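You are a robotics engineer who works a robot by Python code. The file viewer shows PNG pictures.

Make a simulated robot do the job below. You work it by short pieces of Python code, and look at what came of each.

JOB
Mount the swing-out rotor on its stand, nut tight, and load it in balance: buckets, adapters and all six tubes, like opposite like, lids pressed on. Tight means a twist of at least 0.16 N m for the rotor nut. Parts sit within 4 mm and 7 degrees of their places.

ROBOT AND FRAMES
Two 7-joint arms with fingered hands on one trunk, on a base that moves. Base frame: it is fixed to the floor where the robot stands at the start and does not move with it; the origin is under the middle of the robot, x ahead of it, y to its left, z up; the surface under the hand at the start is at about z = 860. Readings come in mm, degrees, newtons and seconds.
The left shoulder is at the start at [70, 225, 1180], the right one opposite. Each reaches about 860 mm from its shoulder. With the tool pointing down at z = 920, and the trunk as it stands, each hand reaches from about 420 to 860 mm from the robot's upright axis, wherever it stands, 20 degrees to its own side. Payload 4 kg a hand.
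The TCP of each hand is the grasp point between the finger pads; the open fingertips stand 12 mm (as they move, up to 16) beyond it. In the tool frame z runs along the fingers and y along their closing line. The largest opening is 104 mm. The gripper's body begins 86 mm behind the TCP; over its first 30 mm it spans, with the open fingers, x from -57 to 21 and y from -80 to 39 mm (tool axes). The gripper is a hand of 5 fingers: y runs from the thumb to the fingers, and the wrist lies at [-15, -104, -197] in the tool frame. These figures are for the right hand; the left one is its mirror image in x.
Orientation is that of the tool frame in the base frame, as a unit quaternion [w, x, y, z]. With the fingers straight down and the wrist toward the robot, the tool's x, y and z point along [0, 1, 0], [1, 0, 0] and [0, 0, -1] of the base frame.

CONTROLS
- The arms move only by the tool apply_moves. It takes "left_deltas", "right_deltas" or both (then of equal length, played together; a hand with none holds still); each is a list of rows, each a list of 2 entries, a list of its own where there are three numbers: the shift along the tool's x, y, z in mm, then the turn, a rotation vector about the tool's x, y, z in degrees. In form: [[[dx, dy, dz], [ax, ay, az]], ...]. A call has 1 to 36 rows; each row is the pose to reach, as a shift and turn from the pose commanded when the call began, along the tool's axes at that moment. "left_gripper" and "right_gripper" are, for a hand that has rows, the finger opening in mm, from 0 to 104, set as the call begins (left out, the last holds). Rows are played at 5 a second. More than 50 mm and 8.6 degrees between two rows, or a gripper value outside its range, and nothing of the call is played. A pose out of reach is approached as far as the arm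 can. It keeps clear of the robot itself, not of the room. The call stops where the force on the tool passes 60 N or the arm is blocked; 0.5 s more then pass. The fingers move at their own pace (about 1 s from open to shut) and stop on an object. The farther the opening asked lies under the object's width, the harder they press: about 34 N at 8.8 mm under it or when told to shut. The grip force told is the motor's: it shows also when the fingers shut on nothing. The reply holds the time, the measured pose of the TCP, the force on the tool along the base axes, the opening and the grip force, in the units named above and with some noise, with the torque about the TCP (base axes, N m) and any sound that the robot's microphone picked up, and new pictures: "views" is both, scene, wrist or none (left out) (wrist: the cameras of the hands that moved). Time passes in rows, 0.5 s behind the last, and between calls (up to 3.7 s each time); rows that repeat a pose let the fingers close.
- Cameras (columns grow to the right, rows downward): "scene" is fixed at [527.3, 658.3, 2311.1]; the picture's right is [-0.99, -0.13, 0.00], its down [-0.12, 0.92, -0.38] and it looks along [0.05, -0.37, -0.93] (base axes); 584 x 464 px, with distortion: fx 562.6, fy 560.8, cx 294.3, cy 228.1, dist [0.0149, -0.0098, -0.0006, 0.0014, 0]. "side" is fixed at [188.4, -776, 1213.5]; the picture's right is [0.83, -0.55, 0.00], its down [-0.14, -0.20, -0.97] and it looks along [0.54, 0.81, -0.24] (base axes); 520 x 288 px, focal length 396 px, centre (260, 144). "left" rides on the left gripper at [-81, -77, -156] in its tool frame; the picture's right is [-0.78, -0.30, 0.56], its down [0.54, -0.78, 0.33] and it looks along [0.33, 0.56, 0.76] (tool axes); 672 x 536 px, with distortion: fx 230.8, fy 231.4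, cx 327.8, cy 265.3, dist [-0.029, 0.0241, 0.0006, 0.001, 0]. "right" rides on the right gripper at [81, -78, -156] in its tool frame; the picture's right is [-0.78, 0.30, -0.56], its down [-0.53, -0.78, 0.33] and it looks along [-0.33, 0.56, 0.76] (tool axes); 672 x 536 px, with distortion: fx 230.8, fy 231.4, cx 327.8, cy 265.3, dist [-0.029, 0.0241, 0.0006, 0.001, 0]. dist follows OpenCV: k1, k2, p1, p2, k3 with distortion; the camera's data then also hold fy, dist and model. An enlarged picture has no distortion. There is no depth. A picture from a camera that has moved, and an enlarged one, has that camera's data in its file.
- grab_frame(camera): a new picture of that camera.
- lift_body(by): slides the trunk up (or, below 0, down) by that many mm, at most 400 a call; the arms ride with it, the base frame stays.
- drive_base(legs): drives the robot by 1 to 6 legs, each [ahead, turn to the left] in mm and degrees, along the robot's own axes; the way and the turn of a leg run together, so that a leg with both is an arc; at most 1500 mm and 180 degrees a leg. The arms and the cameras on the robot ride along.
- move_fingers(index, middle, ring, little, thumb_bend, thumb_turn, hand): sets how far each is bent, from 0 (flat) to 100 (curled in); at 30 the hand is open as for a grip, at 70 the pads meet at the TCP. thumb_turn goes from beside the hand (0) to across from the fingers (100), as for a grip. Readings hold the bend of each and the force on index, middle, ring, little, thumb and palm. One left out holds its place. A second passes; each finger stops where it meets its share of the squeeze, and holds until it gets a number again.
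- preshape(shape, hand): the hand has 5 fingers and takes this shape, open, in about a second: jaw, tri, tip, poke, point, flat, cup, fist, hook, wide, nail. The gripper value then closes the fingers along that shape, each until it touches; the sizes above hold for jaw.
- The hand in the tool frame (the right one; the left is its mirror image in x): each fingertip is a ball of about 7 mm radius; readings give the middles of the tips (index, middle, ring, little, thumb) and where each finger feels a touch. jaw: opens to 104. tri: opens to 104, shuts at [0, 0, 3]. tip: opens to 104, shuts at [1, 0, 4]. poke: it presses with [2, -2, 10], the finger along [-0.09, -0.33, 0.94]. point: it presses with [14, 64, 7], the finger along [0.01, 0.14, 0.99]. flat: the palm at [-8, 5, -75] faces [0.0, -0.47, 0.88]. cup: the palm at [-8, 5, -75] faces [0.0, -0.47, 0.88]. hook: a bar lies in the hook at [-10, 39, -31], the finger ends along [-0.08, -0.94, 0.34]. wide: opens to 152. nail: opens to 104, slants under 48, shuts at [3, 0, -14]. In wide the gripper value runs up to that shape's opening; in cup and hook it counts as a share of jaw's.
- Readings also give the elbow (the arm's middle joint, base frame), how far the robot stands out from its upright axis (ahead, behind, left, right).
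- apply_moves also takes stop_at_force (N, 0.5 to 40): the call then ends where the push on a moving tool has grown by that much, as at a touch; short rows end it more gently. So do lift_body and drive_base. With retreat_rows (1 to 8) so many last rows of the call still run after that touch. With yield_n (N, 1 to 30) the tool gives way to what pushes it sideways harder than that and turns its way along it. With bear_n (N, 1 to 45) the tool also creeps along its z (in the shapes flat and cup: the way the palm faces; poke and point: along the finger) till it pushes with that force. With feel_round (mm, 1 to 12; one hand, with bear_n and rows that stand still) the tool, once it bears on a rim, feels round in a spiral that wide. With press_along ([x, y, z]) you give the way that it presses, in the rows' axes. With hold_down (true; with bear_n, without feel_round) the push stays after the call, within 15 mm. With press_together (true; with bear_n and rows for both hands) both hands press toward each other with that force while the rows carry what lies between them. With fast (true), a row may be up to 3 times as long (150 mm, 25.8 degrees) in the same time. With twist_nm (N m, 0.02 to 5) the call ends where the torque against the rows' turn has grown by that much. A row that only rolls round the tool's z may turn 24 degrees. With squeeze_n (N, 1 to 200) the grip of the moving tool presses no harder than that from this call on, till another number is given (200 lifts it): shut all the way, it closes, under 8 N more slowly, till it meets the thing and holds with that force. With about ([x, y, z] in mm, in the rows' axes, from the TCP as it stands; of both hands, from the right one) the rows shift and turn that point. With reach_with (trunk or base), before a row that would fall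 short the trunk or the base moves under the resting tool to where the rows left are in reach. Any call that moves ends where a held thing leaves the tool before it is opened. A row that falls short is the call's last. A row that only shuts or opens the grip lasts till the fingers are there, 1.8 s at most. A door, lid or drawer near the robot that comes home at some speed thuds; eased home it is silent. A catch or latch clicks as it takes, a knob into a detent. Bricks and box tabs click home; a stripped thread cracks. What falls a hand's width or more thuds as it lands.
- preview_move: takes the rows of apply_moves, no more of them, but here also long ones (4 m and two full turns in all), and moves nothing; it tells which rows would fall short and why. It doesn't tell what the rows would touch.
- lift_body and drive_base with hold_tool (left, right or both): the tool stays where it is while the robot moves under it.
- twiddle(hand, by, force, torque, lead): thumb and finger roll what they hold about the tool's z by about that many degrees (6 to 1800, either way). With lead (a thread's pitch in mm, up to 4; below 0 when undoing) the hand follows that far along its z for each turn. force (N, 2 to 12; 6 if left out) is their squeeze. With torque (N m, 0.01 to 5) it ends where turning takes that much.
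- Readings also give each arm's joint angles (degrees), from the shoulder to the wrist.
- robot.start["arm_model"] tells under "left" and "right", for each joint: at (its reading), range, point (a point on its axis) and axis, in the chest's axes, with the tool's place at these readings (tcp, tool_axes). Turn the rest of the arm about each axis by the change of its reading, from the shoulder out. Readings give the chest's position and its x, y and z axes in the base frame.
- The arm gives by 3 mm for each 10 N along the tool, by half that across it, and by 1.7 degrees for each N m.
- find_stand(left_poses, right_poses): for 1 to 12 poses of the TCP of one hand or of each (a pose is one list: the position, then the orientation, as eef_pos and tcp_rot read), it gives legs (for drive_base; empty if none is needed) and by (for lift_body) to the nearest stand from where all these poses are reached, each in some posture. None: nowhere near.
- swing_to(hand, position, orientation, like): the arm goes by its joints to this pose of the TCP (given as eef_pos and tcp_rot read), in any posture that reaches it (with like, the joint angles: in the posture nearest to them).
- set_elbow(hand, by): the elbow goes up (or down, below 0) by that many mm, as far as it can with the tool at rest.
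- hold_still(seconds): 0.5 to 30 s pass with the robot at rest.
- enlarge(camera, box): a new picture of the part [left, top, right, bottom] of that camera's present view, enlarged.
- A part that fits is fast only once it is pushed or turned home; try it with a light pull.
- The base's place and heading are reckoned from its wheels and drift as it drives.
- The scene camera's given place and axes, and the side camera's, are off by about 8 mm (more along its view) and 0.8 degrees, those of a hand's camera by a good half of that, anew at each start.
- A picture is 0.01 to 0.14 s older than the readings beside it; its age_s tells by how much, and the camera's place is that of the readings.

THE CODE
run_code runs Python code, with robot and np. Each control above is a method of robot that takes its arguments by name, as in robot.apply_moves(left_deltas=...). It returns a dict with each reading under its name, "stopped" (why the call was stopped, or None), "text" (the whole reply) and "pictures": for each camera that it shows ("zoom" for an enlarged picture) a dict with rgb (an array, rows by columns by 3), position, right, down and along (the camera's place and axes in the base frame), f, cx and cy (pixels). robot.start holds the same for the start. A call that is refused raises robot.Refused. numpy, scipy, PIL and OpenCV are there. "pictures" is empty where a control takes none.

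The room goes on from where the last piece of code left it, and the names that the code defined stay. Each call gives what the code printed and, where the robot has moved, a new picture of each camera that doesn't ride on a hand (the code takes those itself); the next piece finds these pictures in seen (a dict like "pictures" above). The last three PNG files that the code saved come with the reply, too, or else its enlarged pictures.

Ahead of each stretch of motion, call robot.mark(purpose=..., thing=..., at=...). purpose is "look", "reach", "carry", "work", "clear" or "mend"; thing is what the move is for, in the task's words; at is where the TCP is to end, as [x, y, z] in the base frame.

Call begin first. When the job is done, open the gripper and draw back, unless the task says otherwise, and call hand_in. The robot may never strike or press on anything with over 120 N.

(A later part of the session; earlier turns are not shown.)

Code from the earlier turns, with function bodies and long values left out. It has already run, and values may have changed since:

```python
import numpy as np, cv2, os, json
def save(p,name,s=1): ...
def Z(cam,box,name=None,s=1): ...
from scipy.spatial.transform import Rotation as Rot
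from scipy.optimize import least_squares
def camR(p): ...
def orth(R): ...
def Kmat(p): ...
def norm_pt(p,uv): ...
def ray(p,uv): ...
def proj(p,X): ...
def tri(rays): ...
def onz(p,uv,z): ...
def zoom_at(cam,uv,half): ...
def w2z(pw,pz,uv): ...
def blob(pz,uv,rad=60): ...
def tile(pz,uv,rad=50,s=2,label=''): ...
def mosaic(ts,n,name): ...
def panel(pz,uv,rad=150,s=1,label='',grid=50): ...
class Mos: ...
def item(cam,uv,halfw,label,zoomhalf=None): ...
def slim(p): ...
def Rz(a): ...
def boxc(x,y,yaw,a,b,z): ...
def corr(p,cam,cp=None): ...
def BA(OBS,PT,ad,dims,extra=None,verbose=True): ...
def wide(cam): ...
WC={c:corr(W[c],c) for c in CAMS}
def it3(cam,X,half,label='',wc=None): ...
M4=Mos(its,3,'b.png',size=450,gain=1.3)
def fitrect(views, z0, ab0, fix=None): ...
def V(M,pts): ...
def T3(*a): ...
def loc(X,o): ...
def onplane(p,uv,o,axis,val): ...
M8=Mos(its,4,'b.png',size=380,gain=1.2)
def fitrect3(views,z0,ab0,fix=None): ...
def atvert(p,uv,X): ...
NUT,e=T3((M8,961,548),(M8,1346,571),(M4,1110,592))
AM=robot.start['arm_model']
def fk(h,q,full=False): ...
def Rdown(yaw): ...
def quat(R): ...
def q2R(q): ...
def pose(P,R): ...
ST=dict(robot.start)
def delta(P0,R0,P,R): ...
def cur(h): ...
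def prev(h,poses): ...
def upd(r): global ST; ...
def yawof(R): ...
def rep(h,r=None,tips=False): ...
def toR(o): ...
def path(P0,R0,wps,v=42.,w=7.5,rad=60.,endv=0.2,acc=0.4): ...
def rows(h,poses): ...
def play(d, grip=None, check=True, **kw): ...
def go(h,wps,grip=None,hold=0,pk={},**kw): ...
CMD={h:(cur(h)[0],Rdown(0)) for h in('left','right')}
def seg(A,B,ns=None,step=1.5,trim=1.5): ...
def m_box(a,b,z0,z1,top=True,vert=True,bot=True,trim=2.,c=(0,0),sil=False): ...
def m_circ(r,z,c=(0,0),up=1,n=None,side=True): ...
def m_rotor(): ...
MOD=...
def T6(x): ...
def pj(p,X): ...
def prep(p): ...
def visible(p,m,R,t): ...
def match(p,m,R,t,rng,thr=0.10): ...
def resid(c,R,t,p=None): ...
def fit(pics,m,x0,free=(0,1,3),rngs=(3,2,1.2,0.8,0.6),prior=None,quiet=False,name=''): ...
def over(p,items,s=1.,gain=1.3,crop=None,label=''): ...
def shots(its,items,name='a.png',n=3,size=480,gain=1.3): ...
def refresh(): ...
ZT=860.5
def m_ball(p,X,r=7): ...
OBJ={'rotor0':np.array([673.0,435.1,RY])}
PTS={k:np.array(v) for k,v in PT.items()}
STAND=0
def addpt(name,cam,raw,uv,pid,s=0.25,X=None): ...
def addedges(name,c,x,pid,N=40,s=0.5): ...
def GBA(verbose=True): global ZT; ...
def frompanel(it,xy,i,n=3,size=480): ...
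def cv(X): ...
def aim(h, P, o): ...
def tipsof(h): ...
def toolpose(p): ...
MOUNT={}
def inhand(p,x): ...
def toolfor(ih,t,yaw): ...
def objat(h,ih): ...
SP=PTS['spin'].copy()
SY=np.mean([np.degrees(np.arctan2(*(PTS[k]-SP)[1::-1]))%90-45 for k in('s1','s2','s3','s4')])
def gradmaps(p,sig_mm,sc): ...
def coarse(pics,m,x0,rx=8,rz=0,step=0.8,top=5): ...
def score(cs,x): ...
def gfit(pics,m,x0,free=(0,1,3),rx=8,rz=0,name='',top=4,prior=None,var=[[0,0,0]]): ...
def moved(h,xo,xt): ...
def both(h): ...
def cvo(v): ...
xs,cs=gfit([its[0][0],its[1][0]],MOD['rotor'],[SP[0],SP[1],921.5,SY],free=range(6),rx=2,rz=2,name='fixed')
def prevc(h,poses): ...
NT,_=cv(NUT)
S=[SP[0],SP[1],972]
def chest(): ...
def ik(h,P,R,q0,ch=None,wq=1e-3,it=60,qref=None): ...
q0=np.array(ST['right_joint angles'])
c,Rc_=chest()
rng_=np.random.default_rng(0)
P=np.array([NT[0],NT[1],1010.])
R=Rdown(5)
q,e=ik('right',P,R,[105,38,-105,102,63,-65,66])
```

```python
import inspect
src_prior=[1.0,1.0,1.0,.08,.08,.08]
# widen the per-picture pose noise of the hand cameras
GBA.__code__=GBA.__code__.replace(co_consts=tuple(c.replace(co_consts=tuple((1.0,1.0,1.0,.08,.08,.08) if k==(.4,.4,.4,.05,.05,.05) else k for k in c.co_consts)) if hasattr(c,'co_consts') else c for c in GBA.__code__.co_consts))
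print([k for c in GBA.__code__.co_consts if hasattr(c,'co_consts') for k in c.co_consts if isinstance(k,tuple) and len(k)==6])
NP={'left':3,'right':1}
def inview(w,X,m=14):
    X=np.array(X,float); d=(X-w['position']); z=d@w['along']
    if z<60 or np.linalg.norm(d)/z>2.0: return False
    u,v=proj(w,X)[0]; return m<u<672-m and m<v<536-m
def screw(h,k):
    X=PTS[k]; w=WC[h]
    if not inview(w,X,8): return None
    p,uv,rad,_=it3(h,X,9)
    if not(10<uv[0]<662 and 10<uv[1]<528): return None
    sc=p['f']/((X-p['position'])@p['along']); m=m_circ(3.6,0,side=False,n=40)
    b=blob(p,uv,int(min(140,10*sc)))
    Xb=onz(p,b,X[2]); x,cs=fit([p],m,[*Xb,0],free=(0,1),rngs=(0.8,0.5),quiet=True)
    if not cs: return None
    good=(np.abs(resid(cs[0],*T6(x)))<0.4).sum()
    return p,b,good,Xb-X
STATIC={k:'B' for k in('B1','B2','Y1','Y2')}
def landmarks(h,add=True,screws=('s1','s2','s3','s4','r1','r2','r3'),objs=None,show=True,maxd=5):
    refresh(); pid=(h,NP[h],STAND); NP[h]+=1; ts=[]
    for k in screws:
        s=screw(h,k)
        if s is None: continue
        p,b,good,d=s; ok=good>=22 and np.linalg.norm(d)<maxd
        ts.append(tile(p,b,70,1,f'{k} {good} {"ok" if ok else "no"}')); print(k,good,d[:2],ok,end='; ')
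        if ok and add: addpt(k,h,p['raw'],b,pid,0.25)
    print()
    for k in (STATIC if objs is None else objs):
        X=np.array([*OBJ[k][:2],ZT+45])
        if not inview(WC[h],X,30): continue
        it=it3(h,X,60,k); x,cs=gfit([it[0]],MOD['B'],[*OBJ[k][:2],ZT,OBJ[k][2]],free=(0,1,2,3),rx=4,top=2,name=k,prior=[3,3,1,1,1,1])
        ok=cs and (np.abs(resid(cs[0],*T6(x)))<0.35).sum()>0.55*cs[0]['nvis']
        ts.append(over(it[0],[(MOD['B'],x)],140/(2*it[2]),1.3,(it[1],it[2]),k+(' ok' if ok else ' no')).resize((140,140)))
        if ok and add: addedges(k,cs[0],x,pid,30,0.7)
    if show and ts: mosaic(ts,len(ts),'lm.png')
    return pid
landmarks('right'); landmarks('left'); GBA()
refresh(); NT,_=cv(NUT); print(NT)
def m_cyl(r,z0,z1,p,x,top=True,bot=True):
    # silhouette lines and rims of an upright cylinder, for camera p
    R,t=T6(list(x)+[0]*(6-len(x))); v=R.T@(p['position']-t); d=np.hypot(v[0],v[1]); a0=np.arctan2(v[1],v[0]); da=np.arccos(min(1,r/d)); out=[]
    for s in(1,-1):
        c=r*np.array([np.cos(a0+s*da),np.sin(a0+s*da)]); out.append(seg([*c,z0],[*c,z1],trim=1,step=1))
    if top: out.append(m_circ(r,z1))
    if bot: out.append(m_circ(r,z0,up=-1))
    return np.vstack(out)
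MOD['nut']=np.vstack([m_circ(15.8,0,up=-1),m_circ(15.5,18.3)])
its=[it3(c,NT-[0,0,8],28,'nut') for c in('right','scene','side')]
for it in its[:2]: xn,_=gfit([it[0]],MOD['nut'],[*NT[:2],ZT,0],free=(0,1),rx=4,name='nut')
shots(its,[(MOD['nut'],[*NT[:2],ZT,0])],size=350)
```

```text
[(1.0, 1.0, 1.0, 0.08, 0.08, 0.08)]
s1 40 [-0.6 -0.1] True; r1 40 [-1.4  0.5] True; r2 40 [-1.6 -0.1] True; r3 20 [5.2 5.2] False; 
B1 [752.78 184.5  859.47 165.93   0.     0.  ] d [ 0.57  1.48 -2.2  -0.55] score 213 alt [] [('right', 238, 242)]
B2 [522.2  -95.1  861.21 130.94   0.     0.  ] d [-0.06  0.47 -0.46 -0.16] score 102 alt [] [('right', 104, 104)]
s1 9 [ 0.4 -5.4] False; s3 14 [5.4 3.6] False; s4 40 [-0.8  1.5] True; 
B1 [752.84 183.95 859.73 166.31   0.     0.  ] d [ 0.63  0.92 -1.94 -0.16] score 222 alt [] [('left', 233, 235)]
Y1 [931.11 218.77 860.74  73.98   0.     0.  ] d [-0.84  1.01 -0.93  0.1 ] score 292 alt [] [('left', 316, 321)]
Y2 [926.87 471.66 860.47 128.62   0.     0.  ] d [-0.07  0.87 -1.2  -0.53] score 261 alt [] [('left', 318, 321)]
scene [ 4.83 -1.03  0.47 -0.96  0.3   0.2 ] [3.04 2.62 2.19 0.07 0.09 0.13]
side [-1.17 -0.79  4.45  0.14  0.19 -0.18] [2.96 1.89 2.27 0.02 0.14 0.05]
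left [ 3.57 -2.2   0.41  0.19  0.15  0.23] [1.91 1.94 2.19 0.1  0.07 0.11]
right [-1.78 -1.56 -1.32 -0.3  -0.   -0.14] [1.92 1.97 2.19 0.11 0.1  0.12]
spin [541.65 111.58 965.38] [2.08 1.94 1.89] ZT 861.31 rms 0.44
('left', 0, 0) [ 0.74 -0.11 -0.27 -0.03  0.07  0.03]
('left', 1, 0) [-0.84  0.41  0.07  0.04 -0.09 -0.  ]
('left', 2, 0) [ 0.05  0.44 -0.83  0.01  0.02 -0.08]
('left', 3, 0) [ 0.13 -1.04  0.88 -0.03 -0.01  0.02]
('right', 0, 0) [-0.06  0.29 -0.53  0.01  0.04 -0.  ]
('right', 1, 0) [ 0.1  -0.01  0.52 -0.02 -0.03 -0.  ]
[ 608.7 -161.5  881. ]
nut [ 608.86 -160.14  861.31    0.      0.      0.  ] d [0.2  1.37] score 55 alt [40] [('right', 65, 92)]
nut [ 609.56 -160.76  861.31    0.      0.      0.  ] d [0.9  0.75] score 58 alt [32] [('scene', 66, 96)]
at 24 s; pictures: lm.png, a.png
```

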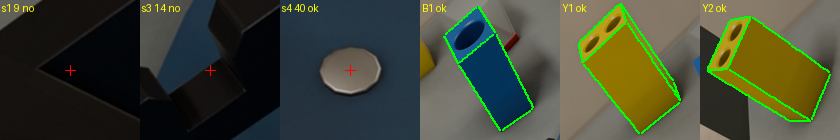

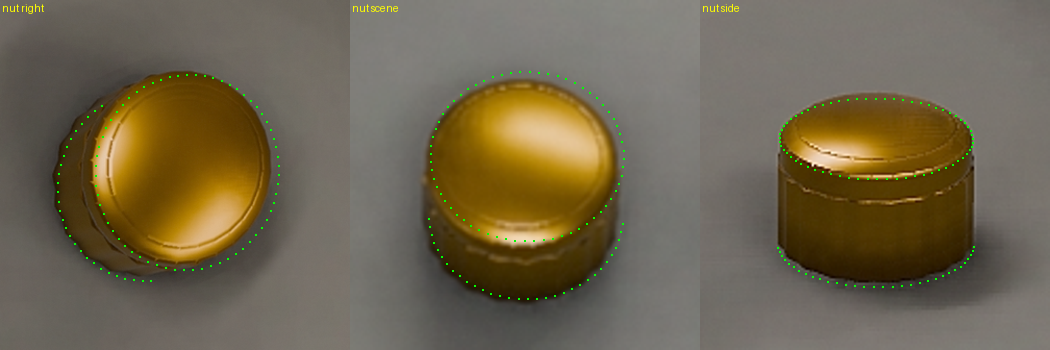

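```python
NT=np.array([609.3,-160.6,ZT])
robot.mark(purpose='reach',thing='rotor nut',at=[609,-161,877])
r=go('right',[([*NT[:2],935],90),([*NT[:2],877],90)],grip=54,pk=dict(v=28,rad=15,endv=0.15)); both('right'); print(ST['right_fingertips'])
refresh()
its=[it3(c,NT+[0,0,15],45,'nut') for c in('right','scene','side')]
xn,_=gfit([its[0][0]],MOD['nut'],[*NT[:2],ZT,0],free=(0,1),rx=4,name='nut')
shots(its,[(MOD['nut'],[*NT[:2],ZT,0])]+[(m_ball(its[2][0],X),[0,0,0,0]) for X in tipsof('right')[[0,1,4]]],size=450)
```

```text
t=27.4 right pos [ 610.2 -161.5  877.4] yaw 89.77 z-axis tilt [-0.34  0.  ] | meas-cmd [ 0.9 -0.9  0.4] [ 0.    0.34 -0.23]
   F [-0.2, 0.6, -0.5] M [-0.05, -0.01, 0.01] w 53.0 gf 0.1 ff [0.1, 0.0, 0.0, 0.0, 0.1, 0.0] q [ 78.  35. -87.  63. 118. -66. -71.] elbow [ 347. -395. 1119.] chest z 1179.3
   * right joints allow a turn about the tool's z of : [230.0, -50.0]
   cam-cmd [ 1.   0.7 -0.7] read-cmd [ 0.9 -0.9  0.4]
[[8.9, 34.6, 4.0], [-9.3, 33.4, 4.6], [-24.8, -6.3, -55.3], [-35.7, -8.6, -62.1], [0.5, -35.2, 3.0]]
nut [ 605.87 -164.65  861.31    0.      0.      0.  ] d [-3.43 -4.05] score 44 alt [41] [('right', 58, 93)]
at 27 s; pictures: scene, side, a.png
```

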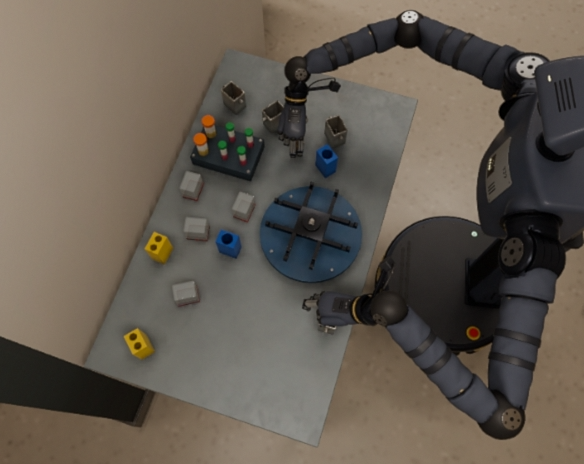

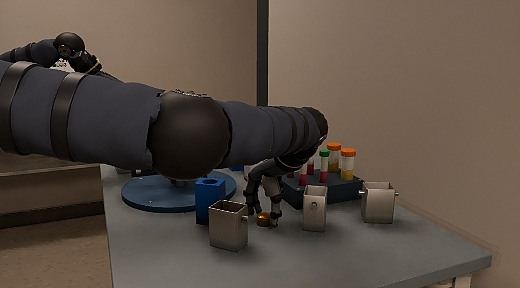

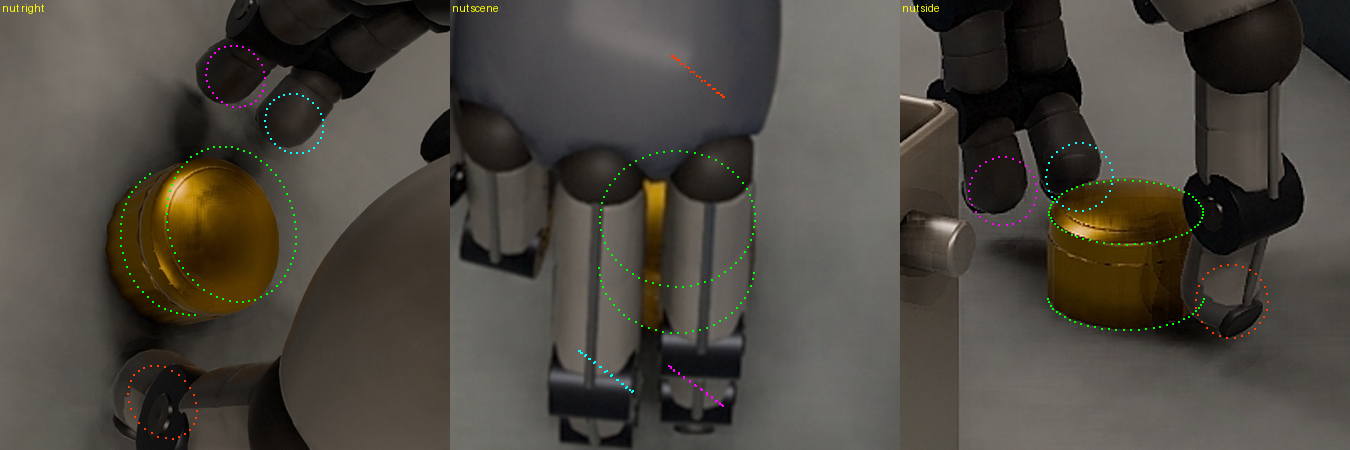

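```python
landmarks('right',maxd=9); GBA(); refresh()
p=it3('right',NT+[0,0,15],45,'nut')[0]
xn,_=gfit([p],MOD['nut'],[*NT[:2],ZT,0],free=(0,1),rx=6,name='nut'); print(cv(NUT)[0], 'tool',toolpose(p)[0],'cmd',CMD['right'][0])
save(WC['right'],'a.png')
```

```text
s1 40 [-2.8 -5.7] True; s2 40 [-0.9 -6.1] True; s3 7 [ -5.9 -18.7] False; s4 7 [-4.8  7.3] False; r2 24 [13.2 22. ] False; r3 8 [-19.5 -11.1] False; 
B1 [750.57 181.23 859.85 166.16   0.     0.  ] d [-2.11 -3.44 -1.46 -0.3 ] score 266 alt [] [('right', 293, 321)]
B2 [521.05 -97.04 859.94 130.46   0.     0.  ] d [-1.99 -2.87 -1.37 -0.68] score 232 alt [] [('right', 299, 320)]
Y1 [929.18 214.99 861.89  73.62   0.     0.  ] d [-3.23 -4.54  0.58 -0.31] score 117 alt [] [('right', 134, 321)]
Y2 [925.43 469.54 859.65 129.21   0.     0.  ] d [-1.76 -3.03 -1.67  0.06] score 172 alt [108] [('right', 208, 321)]
scene [ 4.78 -2.41  1.25 -0.94  0.3   0.21] [2.71 2.21 2.04 0.07 0.09 0.13]
side [ 0.08 -0.1   2.84  0.14  0.2  -0.19] [2.1  1.84 1.3  0.02 0.13 0.05]
left [ 4.93 -3.53  0.24  0.2   0.16  0.24] [1.4  1.24 1.74 0.09 0.07 0.11]
right [ 0.12 -0.76 -0.64 -0.29 -0.01 -0.13] [1.26 1.04 1.6  0.1  0.08 0.12]
spin [541.96 109.55 965.1 ] [1.   0.89 1.85] ZT 861.09 rms 0.42
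('left', 0, 0) [ 0.52 -0.21 -0.24 -0.04  0.08  0.03]
('left', 1, 0) [-0.69  0.35  0.03  0.04 -0.1   0.  ]
('left', 2, 0) [ 0.19  0.37 -0.85  0.01  0.02 -0.08]
('left', 3, 0) [ 0.12 -1.06  0.88 -0.03 -0.01  0.02]
('right', 0, 0) [-0.13  0.31 -0.95 -0.    0.06 -0.01]
('right', 1, 0) [-0.15 -0.03  0.08 -0.03 -0.01 -0.01]
('right', 2, 0) [0.25 0.33 0.93 0.03 0.02 0.02]
nut [ 607.56 -164.98  861.09    0.      0.      0.  ] d [-1.74 -4.38] score 42 alt [41] [('right', 57, 93)]
[ 609.  -163.6  880.7] tool [ 610.3 -159.9  876.3] cmd [ 609.3 -160.6  877. ]
at 27 s; pictures: lm.png, a.png
```

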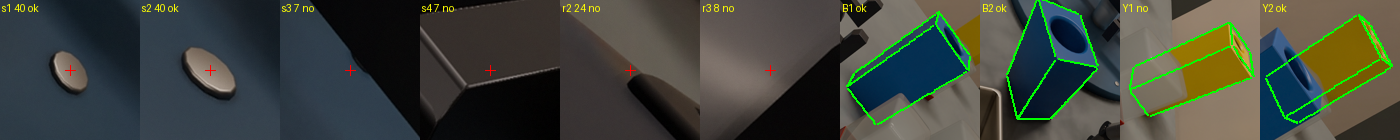

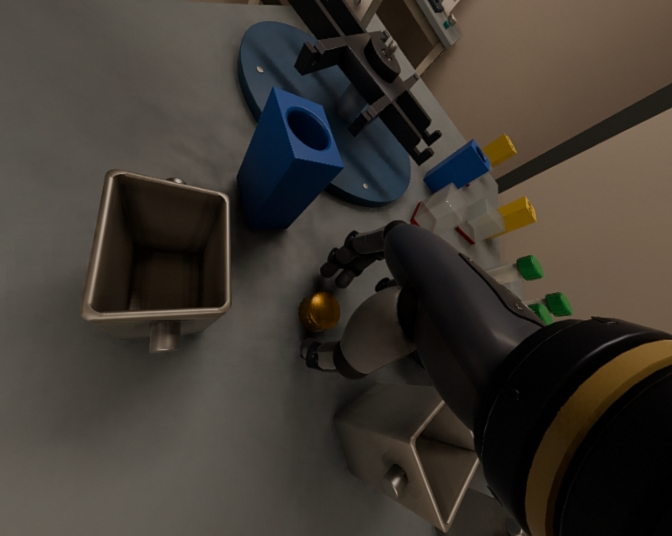

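```python
Pc,Rc=CMD['right']; Pn=Pc+[-1.2,-3.3,-1.5]
r=play({'right':[(Pn,Rc)]*4},{'right':15}); rep('right',r,True)
SP=PTS['spin'].copy()
if ST['right_gripper_force']>25 and 22<ST['right_gripper_width']<34:
    robot.mark(purpose='carry',thing='rotor nut',at=[542,110,980])
    r=go('right',[(Pn+[0,0,125],90),([*SP[:2],1010],125),([*SP[:2],SP[2]+20],125)],pk=dict(v=38,rad=45,endv=0.15),hold=1); both('right')
    refresh(); C=SP+[0,0,10]
    its=[it3(c,C,32,'nut') for c in('right','scene','side','left')]
    shots(its,[(MOD['nut'],[*SP[:2],SP[2]+5.5,0]),(MOD['spin'],[*SP,SY])],size=500,n=2)
```

```text
t=28.7 right pos [ 607.4 -164.1  874.8] yaw 89.77 z-axis tilt [-0.34  0.  ] | meas-cmd [-0.7 -0.2 -0.7] [ 0.    0.34 -0.23]
   F [0.3, -0.4, 0.5] M [0.01, -0.01, 0.0] w 21.8 gf 24.8 ff [14.0, 20.2, 0.1, 0.0, 29.8, 0.0] q [ 78.  35. -87.  64. 118. -66. -71.] elbow [ 347. -398. 1121.] chest z 1179.3
   tips [[9.9, 15.6, 2.7], [-9.0, 20.1, 3.3], [-25.4, -7.0, -59.2], [-36.2, -8.5, -65.6], [1.0, -17.6, 1.7]]
   * left_mean force : [0.1, 0.0, 0.01]
   * right_mean force : [-0.05, 0.12, -0.01]
   * right_touch : [[6.7, 12.9, 3.1], [-8.3, 16.0, 4.1], None, None, [-0.1, -13.4, 1.4]]
   * right joints allow a turn about the tool's z of : [230.0, -50.0]
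at 29 s; pictures: scene, side
```

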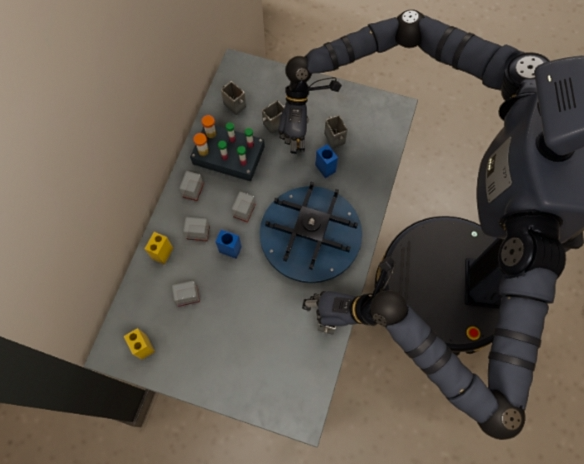

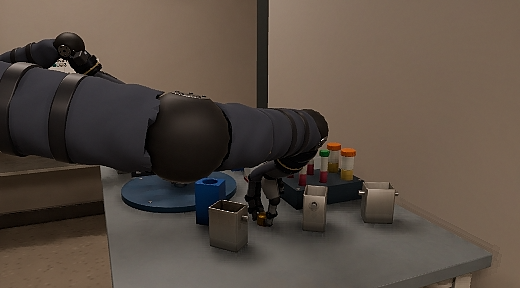

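```python
refresh()
its=[it3(c,NT+[0,0,12],30,'nut') for c in('right','side')]
xn,_=gfit([its[0][0]],MOD['nut'],[*NT[:2],ZT,0],free=(0,1),rx=7,name='nut'); print(inhand(its[0][0],xn)[1])
shots(its,[(MOD['nut'],xn)],size=550,n=2,gain=1.8)
```

```text
nut [ 609.29 -162.8   861.09    0.      0.      0.  ] d [-0.01 -2.2 ] score 38 alt [38] [('right', 56, 93)]
[-1.5 -0.7 12.1]
at 29 s; pictures: a.png
```

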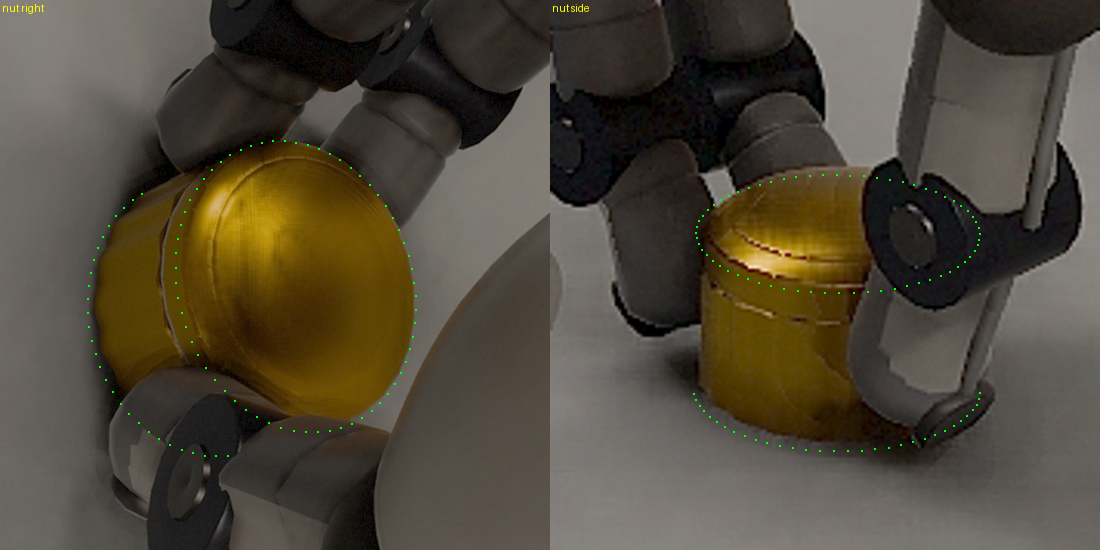

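```python
MOUNT['left']=(MOUNT['left'][0],np.array([-81,-77,-156.])); MOUNT['right']=(MOUNT['right'][0],np.array([81,-78,-156.]))
IH=inhand(its[0][0],[*xn[:3],90,0,0]); print(IH[1])
robot.mark(purpose='carry',thing='rotor nut',at=[542,110,978])
Pc,Rc=CMD['right']; R=Rdown(125); P=SP+[0,0,5]-R@IH[1]
r=go('right',[(Pc+[0,0,125],Rc),(P+[0,0,28],R),(P,R)],pk=dict(v=38,rad=45,endv=0.12),hold=1); both('right'); print(ST['right_fingertips'])
refresh(); C=SP+[0,0,10]
its=[it3(c,C,32,'nut') for c in('right','scene','side','left')]
shots(its,[(MOD['nut'],[*SP[:2],SP[2]+5,0]),(MOD['spin'],[*SP,SY])],size=500,n=2)
```

```text
[-1.3 -0.  13.1]
t=32.2 right pos [541.2 108.8 983.4] yaw 124.80 z-axis tilt [ 0.25 -0.04] | meas-cmd [ 0.33 -0.01  0.24] [-0.04 -0.25 -0.2 ]
   F [-1.0, 0.5, -1.5] M [0.02, -0.02, -0.01] w 20.9 gf 22.6 ff [7.8, 14.8, 0.0, 0.0, 20.8, 0.0] q [ 88.  -2. -85.  48. 121. -83. -76.] elbow [ 400. -194. 1166.] chest z 1177.8
   * right_touch : [[5.4, 12.2, 2.3], [-7.3, 14.8, 4.7], None, None, [-1.2, -15.1, 2.8]]
   * right joints allow a turn about the tool's z of : [170.0, -20.0]
   cam-cmd [ 1.7  0.8 -1.1] read-cmd [ 0.3 -0.   0.2]
[[8.7, 14.9, 2.6], [-9.0, 20.1, 3.3], [-25.6, -3.6, -65.4], [-37.6, -5.0, -71.0], [0.6, -19.0, 3.0]]
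at 32 s; pictures: scene, side, a.png
```

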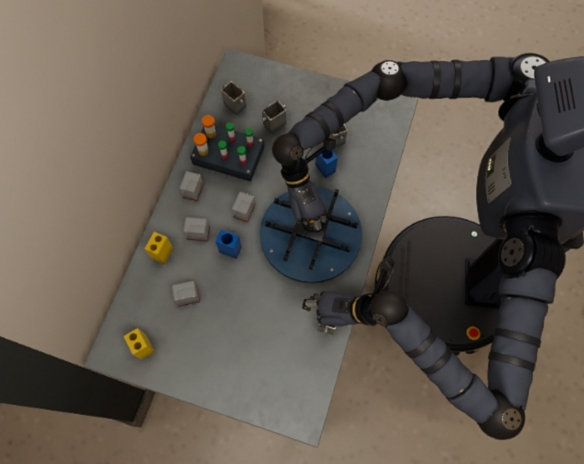

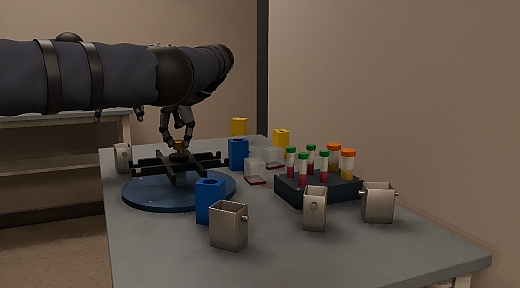

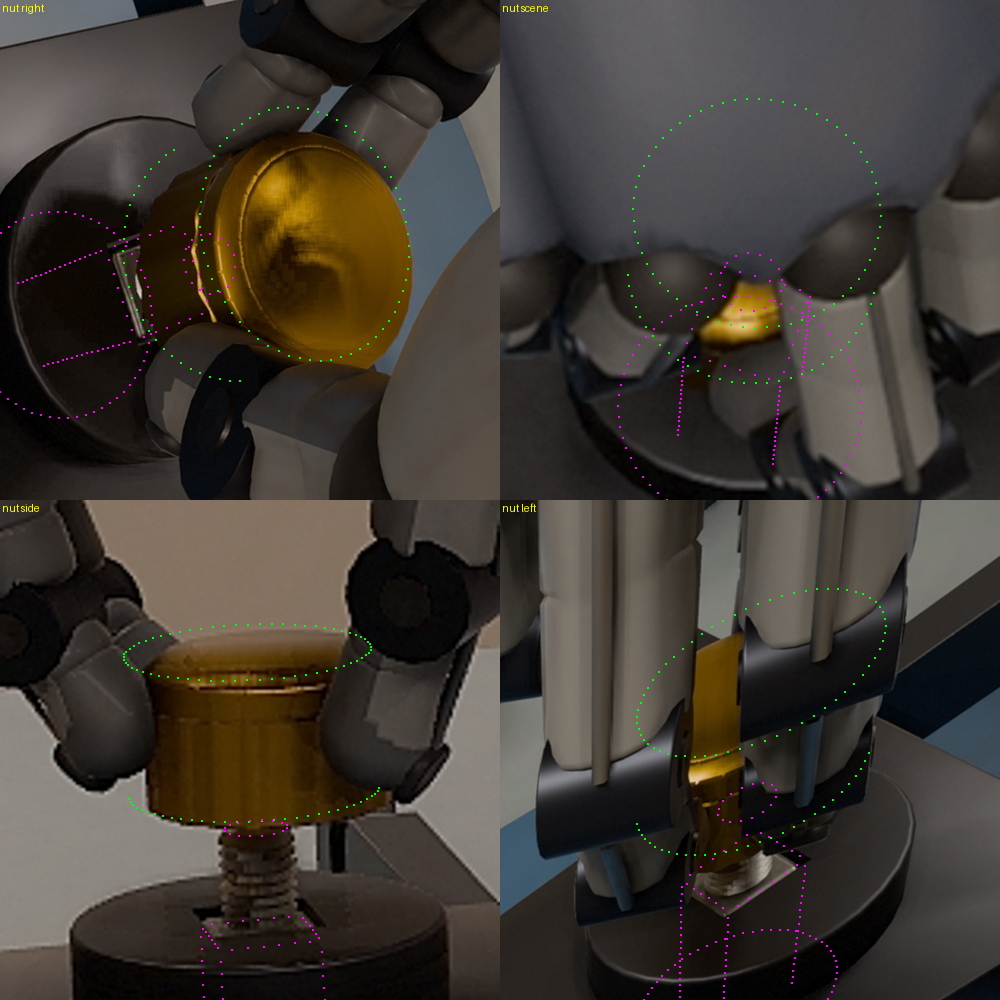

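```python
def shiftcam(p,d,yaw=0,c=None):
    q={k:v for k,v in p.items()}; Q=Rz(yaw); c=np.zeros(3) if c is None else np.array(c)
    q['position']=Q@(p['position']-c)+c+d
    for k in('right','down','along'): q[k]=Q@p[k]
    return q
Cr=np.array([SP[0],SP[1],935])
fx=[it3('scene',Cr,130,'rotor'),it3('side',Cr,110,'rotor')]
ROT,_=gfit([f[0] for f in fx],MOD['rotor'],[SP[0],SP[1],921.5,-11.36],free=(0,1,2,3),rx=2,rz=1,name='rotor fixed',top=2)
hr=it3('right',Cr,120,'rotor'); xh,_=gfit([hr[0]],MOD['rotor'],ROT,free=(0,1,2,3),rx=3,rz=2,name='rotor right')
dcam=ROT[:3]-xh[:3]; print(dcam,SP)
# nut dimensions from the first pictures
pn=[M4.items[5][0],M8.items[6][0],M8.items[7][0]]
for nm,r_,z_ in(('bottom',15.7,0),('knurl',15.6,13.5),('shoulder',15.2,17.5),('inner',12.6,20.3)):
    best=[]
    for rr in np.arange(r_-1,r_+1.01,0.25):
        for zz in np.arange(z_-1.5,z_+1.51,0.25) if nm!='bottom' else [0]:
            m=m_circ(rr,zz,up=-1 if nm in('bottom','knurl') else 1); x=[609.6,-160.0,860.5,0,0,0]
            cs=[c for c in(match(p,m,*T6(x),0.5) for p in pn) if c is not None]; best.append((score(cs,x),rr,zz))
    print(nm,np.array(sorted(best)[::-1][:3]).tolist())
shots(fx+[hr],[(MOD['rotor'],ROT)],size=400)
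```

```text
rotor fixed [541.63 109.39 921.47 -11.31   0.     0.  ] d [-0.33 -0.15 -0.03  0.05] score 740 alt [] [('scene', 413, 816), ('side', 503, 848)]
rotor right [542.05 109.36 921.02 -11.35   0.     0.  ] d [ 0.41 -0.03 -0.44 -0.04] score 288 alt [] [('right', 341, 741)]
[-0.4  0.   0.4] [542.  109.5 965.1]
bottom [[68.97398061974678, 15.7, 0.0], [66.33830227953034, 15.45, 0.0], [49.542000544064244, 15.95, 0.0]]
knurl [[55.837964050662805, 15.85, 13.5], [51.744585652821435, 16.1, 13.75], [51.47969136211194, 14.85, 13.75]]
shoulder [[129.33215540384364, 15.2, 18.5], [127.06805154985736, 15.2, 18.25], [111.67855856275555, 15.45, 17.75]]
inner [[87.54520526860027, 13.6, 19.55], [77.08896142722996, 13.35, 19.55], [77.08770373182688, 13.6, 19.3]]
at 32 s; pictures: a.png
```

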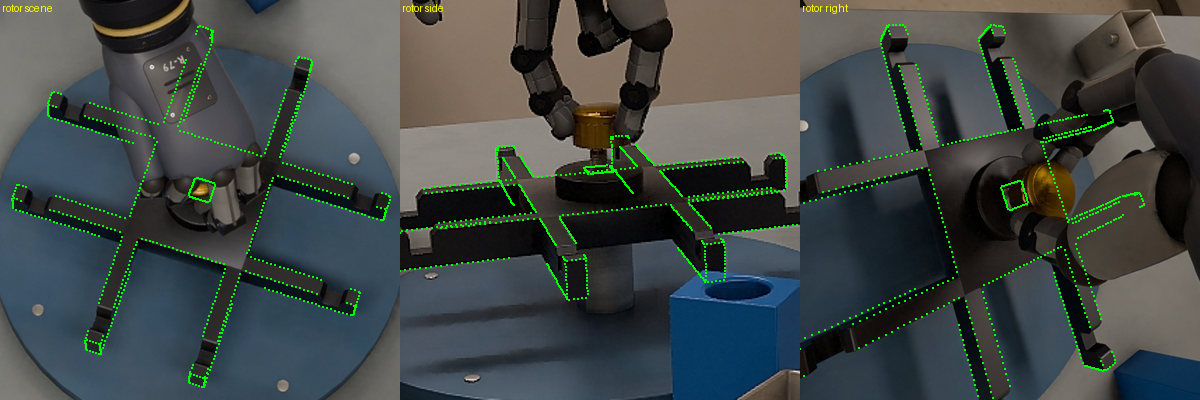

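```python
def nutmodel(p,x):
    return np.vstack([m_cyl(15.7,0,13.5,p,x,top=False),m_circ(15.8,13.5,up=-1),m_circ(15.25,18.2),m_circ(12.6,20.3,side=False)])
def fitm(pics,mf,x0,free,rngs=(2,1.2,0.8,0.6),prior=None):
    # like fit, with a model made anew for each camera
    x=np.array(list(x0)+[0]*(6-len(x0)),float); xi=x.copy(); free=list(free); prior=np.array(prior if prior is not None else [5,5,5,5,3,3.])
    for rng in rngs:
      for it in range(2):
        cs=[c for c in(match(p,mf(p,x),*T6(x),rng) for p in pics) if c is not None and len(c['X'])]
        def f(y):
            z=x.copy(); z[free]=y; R,t=T6(z); return np.concatenate([resid(c,R,t)*c['w'] for c in cs]+[((z-xi)/prior)[free]*0.3])
        x[free]=least_squares(f,x[free],loss='cauchy',f_scale=max(0.15,rng/5)).x
    return x,cs
def mfit(pics,mf,x0,free,sd,n=14,name='',prior=None):
    x0=np.array(list(x0)+[0]*(6-len(x0)),float); g=np.random.default_rng(1); res=[]
    for k in range(n):
        xs_=x0.copy(); xs_[list(free)]+=(g.normal(size=len(free))*np.array(sd)[list(free)])*(k>0)
        x,cs=fitm(pics,mf,xs_,free,prior=prior); res.append((score(cs,x),x,cs))
    res.sort(key=lambda t:-t[0])
    with np.printoptions(precision=2):
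        for s,x,cs in res[:3]: print(name,x,round(s),[(c['p']['cam'],int((np.abs(resid(c,*T6(x)))<0.35).sum()),c['nvis']) for c in cs])
    return res[0][1]
def shotsm(its,mf,x,extra=[],name='a.png',n=3,size=480,gain=1.5):
    mosaic([over(p,[(mf(p,x),x)]+extra,size/(2*rad),gain,(uv,rad),lb).resize((size,size)) for p,uv,rad,lb in its],n,name)
its[0]=(shiftcam(its[0][0],dcam),)+its[0][1:]
xn=mfit([its[0][0],its[2][0]],nutmodel,[544.5,108.5,969,0,-4,2],(0,1,2,4,5),[1,1,1,0,2,2],name='nut')
shotsm([its[0],its[2],its[3]],nutmodel,xn)
```

```text
nut [544.71 110.87 967.78   0.    -2.27   0.4 ] 193 [('right', 131, 195), ('side', 106, 200)]
nut [544.71 110.86 967.79   0.    -2.24   0.42] 192 [('right', 130, 195), ('side', 105, 200)]
nut [544.71 110.86 967.79   0.    -2.24   0.42] 192 [('right', 130, 195), ('side', 105, 200)]
at 32 s; pictures: a.png
```

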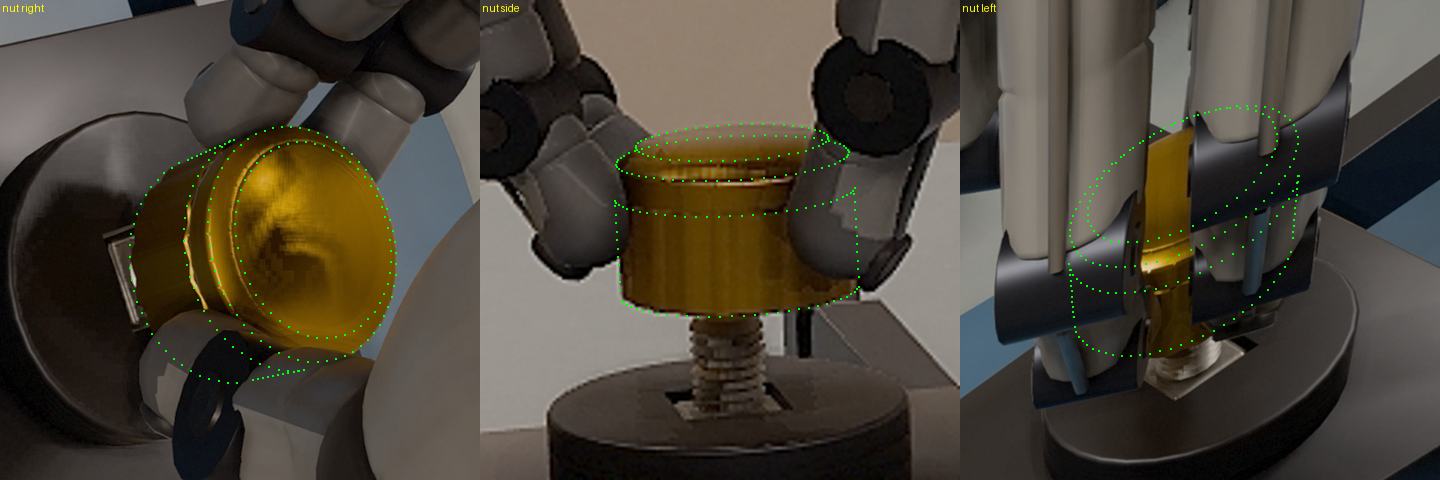

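```python
xo=xn.copy(); xo[4]=-2.8
T0=[541.85,109.5]
ps=[moved('right',xo,[*T0,z,0]) for z in (967.8,967.0,965,962.5,960,957.5,955,953)]
r=play({'right':ps},stop_at_force=4); rep('right',r,True); print(r['text'][-300:])
def lookNut(z0,rx=0,ry=0):
    refresh(); C=np.array([*T0,z0+6])
    hr=it3('right',Cr,120,'rotor'); xh,_=gfit([hr[0]],MOD['rotor'],ROT,free=(0,1,2),rx=3,rz=2,name='rotor right',top=2); d=ROT[:3]-xh[:3]
    its=[it3(c,C,32,'nut') for c in('right','side','left')]; its[0]=(shiftcam(its[0][0],d),)+its[0][1:]
    xn=mfit([its[0][0],its[1][0]],nutmodel,[*T0,z0,0,rx,ry],(0,1,2,4,5),[1,1,1.5,0,2,2],name='nut',n=10)
    shotsm(its,nutmodel,xn); return xn
xn=lookNut(cur('right')[0][2]-15)
```

```text
t=34.3 right pos [538.9 107.2 972.6] yaw 124.83 z-axis tilt [0.33 2.39] | meas-cmd [0. 0. 0.] [0. 0. 0.]
   F [-0.2, -0.9, 0.7] M [-0.04, -0.03, -0.04] w 20.6 gf 22.4 ff [7.2, 15.2, 0.0, 0.0, 21.2, 0.0] q [ 87.   0. -86.  52. 122. -80. -77.] elbow [ 400. -210. 1161.] chest z 1175.5
   tips [[8.7, 14.9, 2.6], [-9.0, 20.1, 3.3], [-25.6, -3.6, -65.4], [-37.6, -5.0, -71.0], [0.6, -19.0, 3.0]]
   STOPPED: stopped in row 8 (right hand): the force on the tool changed by as much as was asked; the commanded pose now lies on the row's line, as far along as the tool got
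   * right_touch : [[5.3, 11.9, 3.0], [-8.1, 14.9, 3.6], None, None, [-1.1, -14.5, 3.2]]
   * right joints allow a turn about the tool's z of : [190.0, -30.0]
   * stopped in row 8 (right hand) : the force on the tool changed by as much as was asked; the commanded pose now lies on the row's line, as far along as the tool got
0, 270.0, 622.0, 308.0]
chest position: [-0.3, -0.4, 1175.5]
chest axes: [[1.0, 0.0, -0.0001], [0.0, 1.0, -0.0001], [0.0001, 0.0001, 1.0]]
stopped in row 8 (right hand): the force on the tool changed by as much as was asked; the commanded pose now lies on the row's line, as far along as the tool got
rotor right [540.77 108.97 921.15 -11.31   0.     0.  ] d [-0.87 -0.43 -0.32] score 295 alt [] [('right', 350, 743)]
nut [542.05 109.79 959.32   0.    -0.95   0.07] 191 [('right', 135, 194), ('side', 107, 200)]
nut [542.05 109.73 959.32   0.    -0.73   0.4 ] 190 [('right', 128, 194), ('side', 110, 200)]
nut [542.29 110.84 958.82   0.     1.    -1.02] 168 [('right', 123, 196), ('side', 86, 200)]
at 34 s; pictures: scene, side, a.png
```

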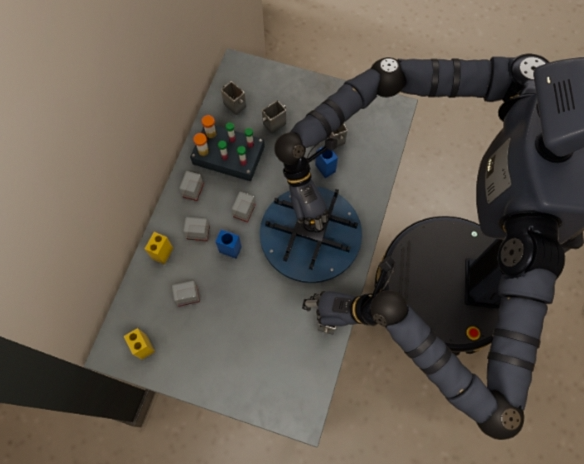

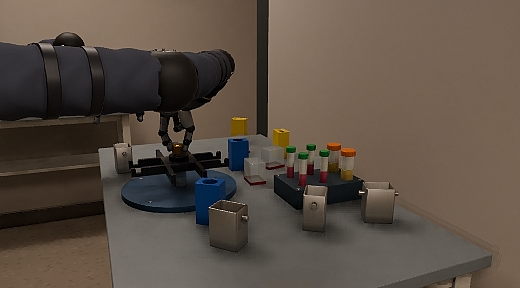

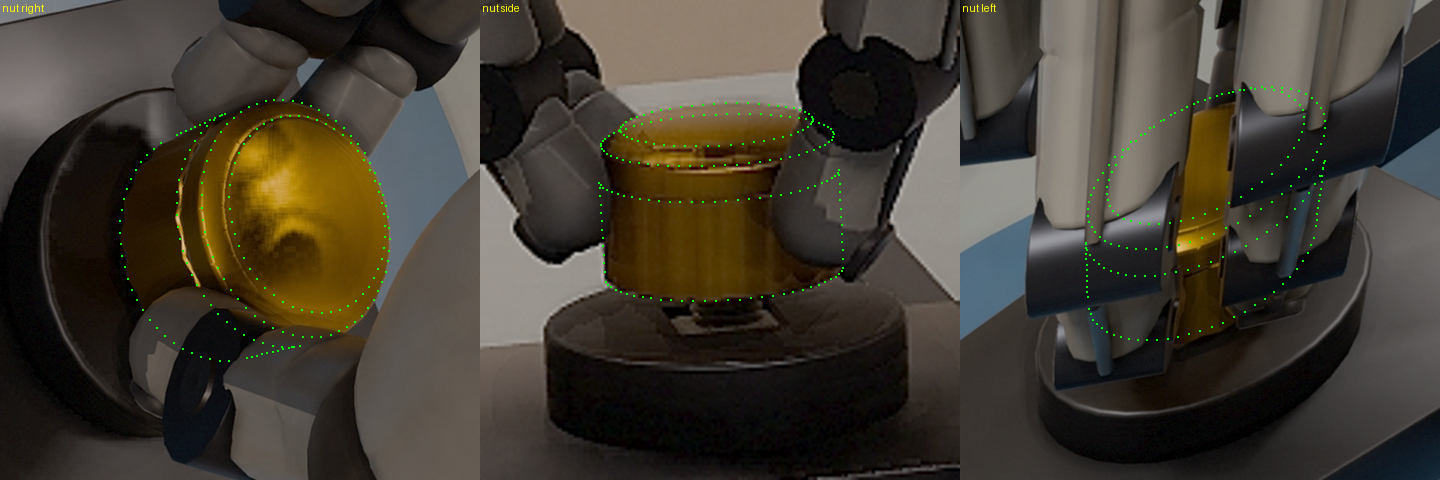

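```python
def circ3(pts):
    A=np.array(pts)[:,:2]; M=2*(A[1:]-A[0]); b=(A[1:]**2).sum(1)-(A[0]**2).sum(); c=np.linalg.solve(M,b); return c,np.linalg.norm(A[0]-c)
hr=it3('right',Cr,120,'rotor'); xh,_=gfit([hr[0]],MOD['rotor'],ROT,free=(0,1,2),rx=3,rz=2,name='rotor right',top=2)
Pt,Rt=toolpose(hr[0]); ax_cam=Rt.T@(np.array([xh[0]+0.2,xh[1]+0.1,970])-Pt); print('axis in tool, by camera',ax_cam,'by touch',circ3([t for t in ST['right_touch'] if t]))
CMD['right']=(np.r_[ps[-1][0][:2],cur('right')[0][2]],ps[-1][1])
ax=np.array([(ax_cam[0]-4.0)/2,(ax_cam[1]+0.1)/2,3])
Pc,Rc=CMD['right']; A=Pc+Rc@ax
def turnposes(P,R,A,angs): return [(A+Rz(a)@(P-A),Rz(a)@R) for a in angs]
angs=-np.cumsum([3,6]+[8.4]*21+[4])
robot.mark(purpose='work',thing='rotor nut',at=[542,110,970])
ps=turnposes(Pc,Rc,A,angs)
r=play({'right':ps},bear_n=4,twist_nm=0.25); rep('right',r,True)
xn=lookNut(958)
```

```text
rotor right [540.79 108.96 921.14 -11.31   0.     0.  ] d [-0.84 -0.43 -0.33] score 297 alt [] [('right', 358, 743)]
axis in tool, by camera [-2.8 -0.   3.5] by touch (array([-4.3,  0.3]), np.float64(15.113260480586767))
right hand would fall short: row 23, 24 (row 23: the arm would meet the robot's body; short by 0.0 mm and 151.0 degrees; no clear posture reaches the last pose from here; it does with the base 100.0 mm ahead and 0.0 to the left; it does with the tool turned by [14.0, 6.0, -1.0] degrees about the base axes; with reach_with the robot looks for a place from which the rows are in reach)
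right fingertips at the last pose, as now bent (base frame): [[558.0, 101.0, 970.0], [544.0, 89.0, 970.0], [521.0, 106.0, 1039.0], [509.0, 102.0, 1045.0], [537.0, 128.0, 969.0]]
Traceback (most recent call last):
  File "code43", line 13, in <module>
    r=play({'right':ps},bear_n=4,twist_nm=0.25); rep('right',r,True)
  File "code18", line 32, in play
    if 'every row is in reach' not in pr['text']: print(pr['text']); raise RuntimeError('not in reach')
                                                                     ^^^^^^^^^^^^^^^^^^^^^^^^^^^^^^^^^^
RuntimeError: not in reach
at 34 s; pictures: scene, side, 289_zoom.png
```

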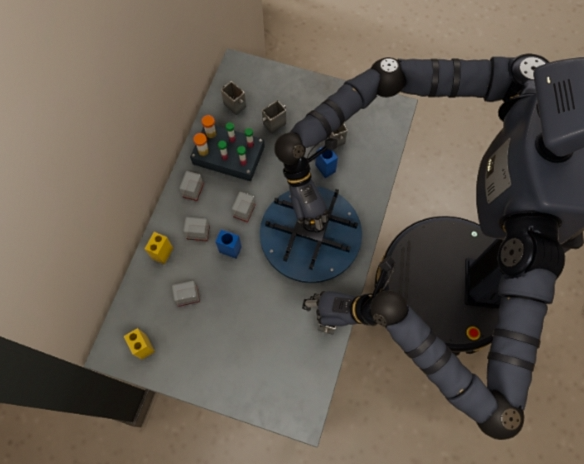

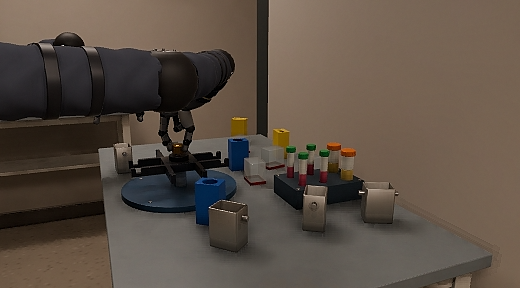

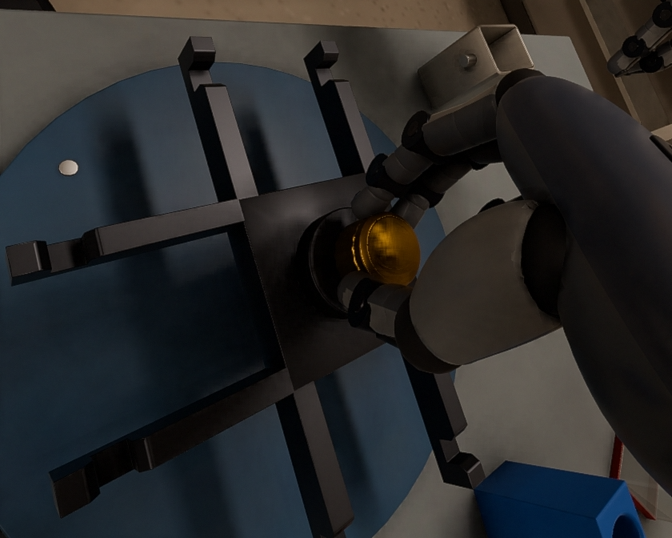

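```python
angs=-np.cumsum([3,6]+[8.4]*18+[4.8])
ps=turnposes(Pc,Rc,A,angs)
r=play({'right':ps},bear_n=4,twist_nm=0.25); rep('right',r,True)
xn=lookNut(958)
```

```text
t=39.0 right pos [544.9 111.7 972.4] yaw -40.02 z-axis tilt [ 0.59 -2.63] | meas-cmd [0. 0. 0.] [0. 0. 0.]
   F [1.9, 4.0, 1.5] M [0.04, 0.04, 0.03] w 20.7 gf 20.1 ff [7.1, 13.0, 0.0, 0.0, 19.5, 0.1] q [  98.  -15. -102.   67.   70. -102.  119.] elbow [ 381. -121. 1215.] chest z 1175.8
   tips [[9.3, 14.9, 4.7], [-9.0, 20.1, 3.3], [-25.6, -3.6, -65.4], [-37.6, -5.0, -71.0], [0.6, -19.0, 3.0]]
   * right_touch : [[5.7, 12.0, 4.5], [-8.0, 14.7, 3.7], None, None, [1.0, -15.0, 3.1]]
   * right joints allow a turn about the tool's z of : [10.0, -180.0]
rotor right [543.58 110.38 919.71 -11.31   0.     0.  ] d [ 1.95  0.99 -1.75] score 306 alt [] [('right', 355, 667)]
nut [541.59 109.07 958.86   0.    -1.     1.08] 207 [('right', 132, 195), ('side', 125, 200)]
nut [541.59 109.07 958.86   0.    -1.     1.08] 207 [('right', 133, 195), ('side', 123, 200)]
nut [541.58 109.07 958.86   0.    -0.97   1.15] 205 [('right', 134, 195), ('side', 121, 200)]
at 39 s; pictures: scene, side, a.png
```

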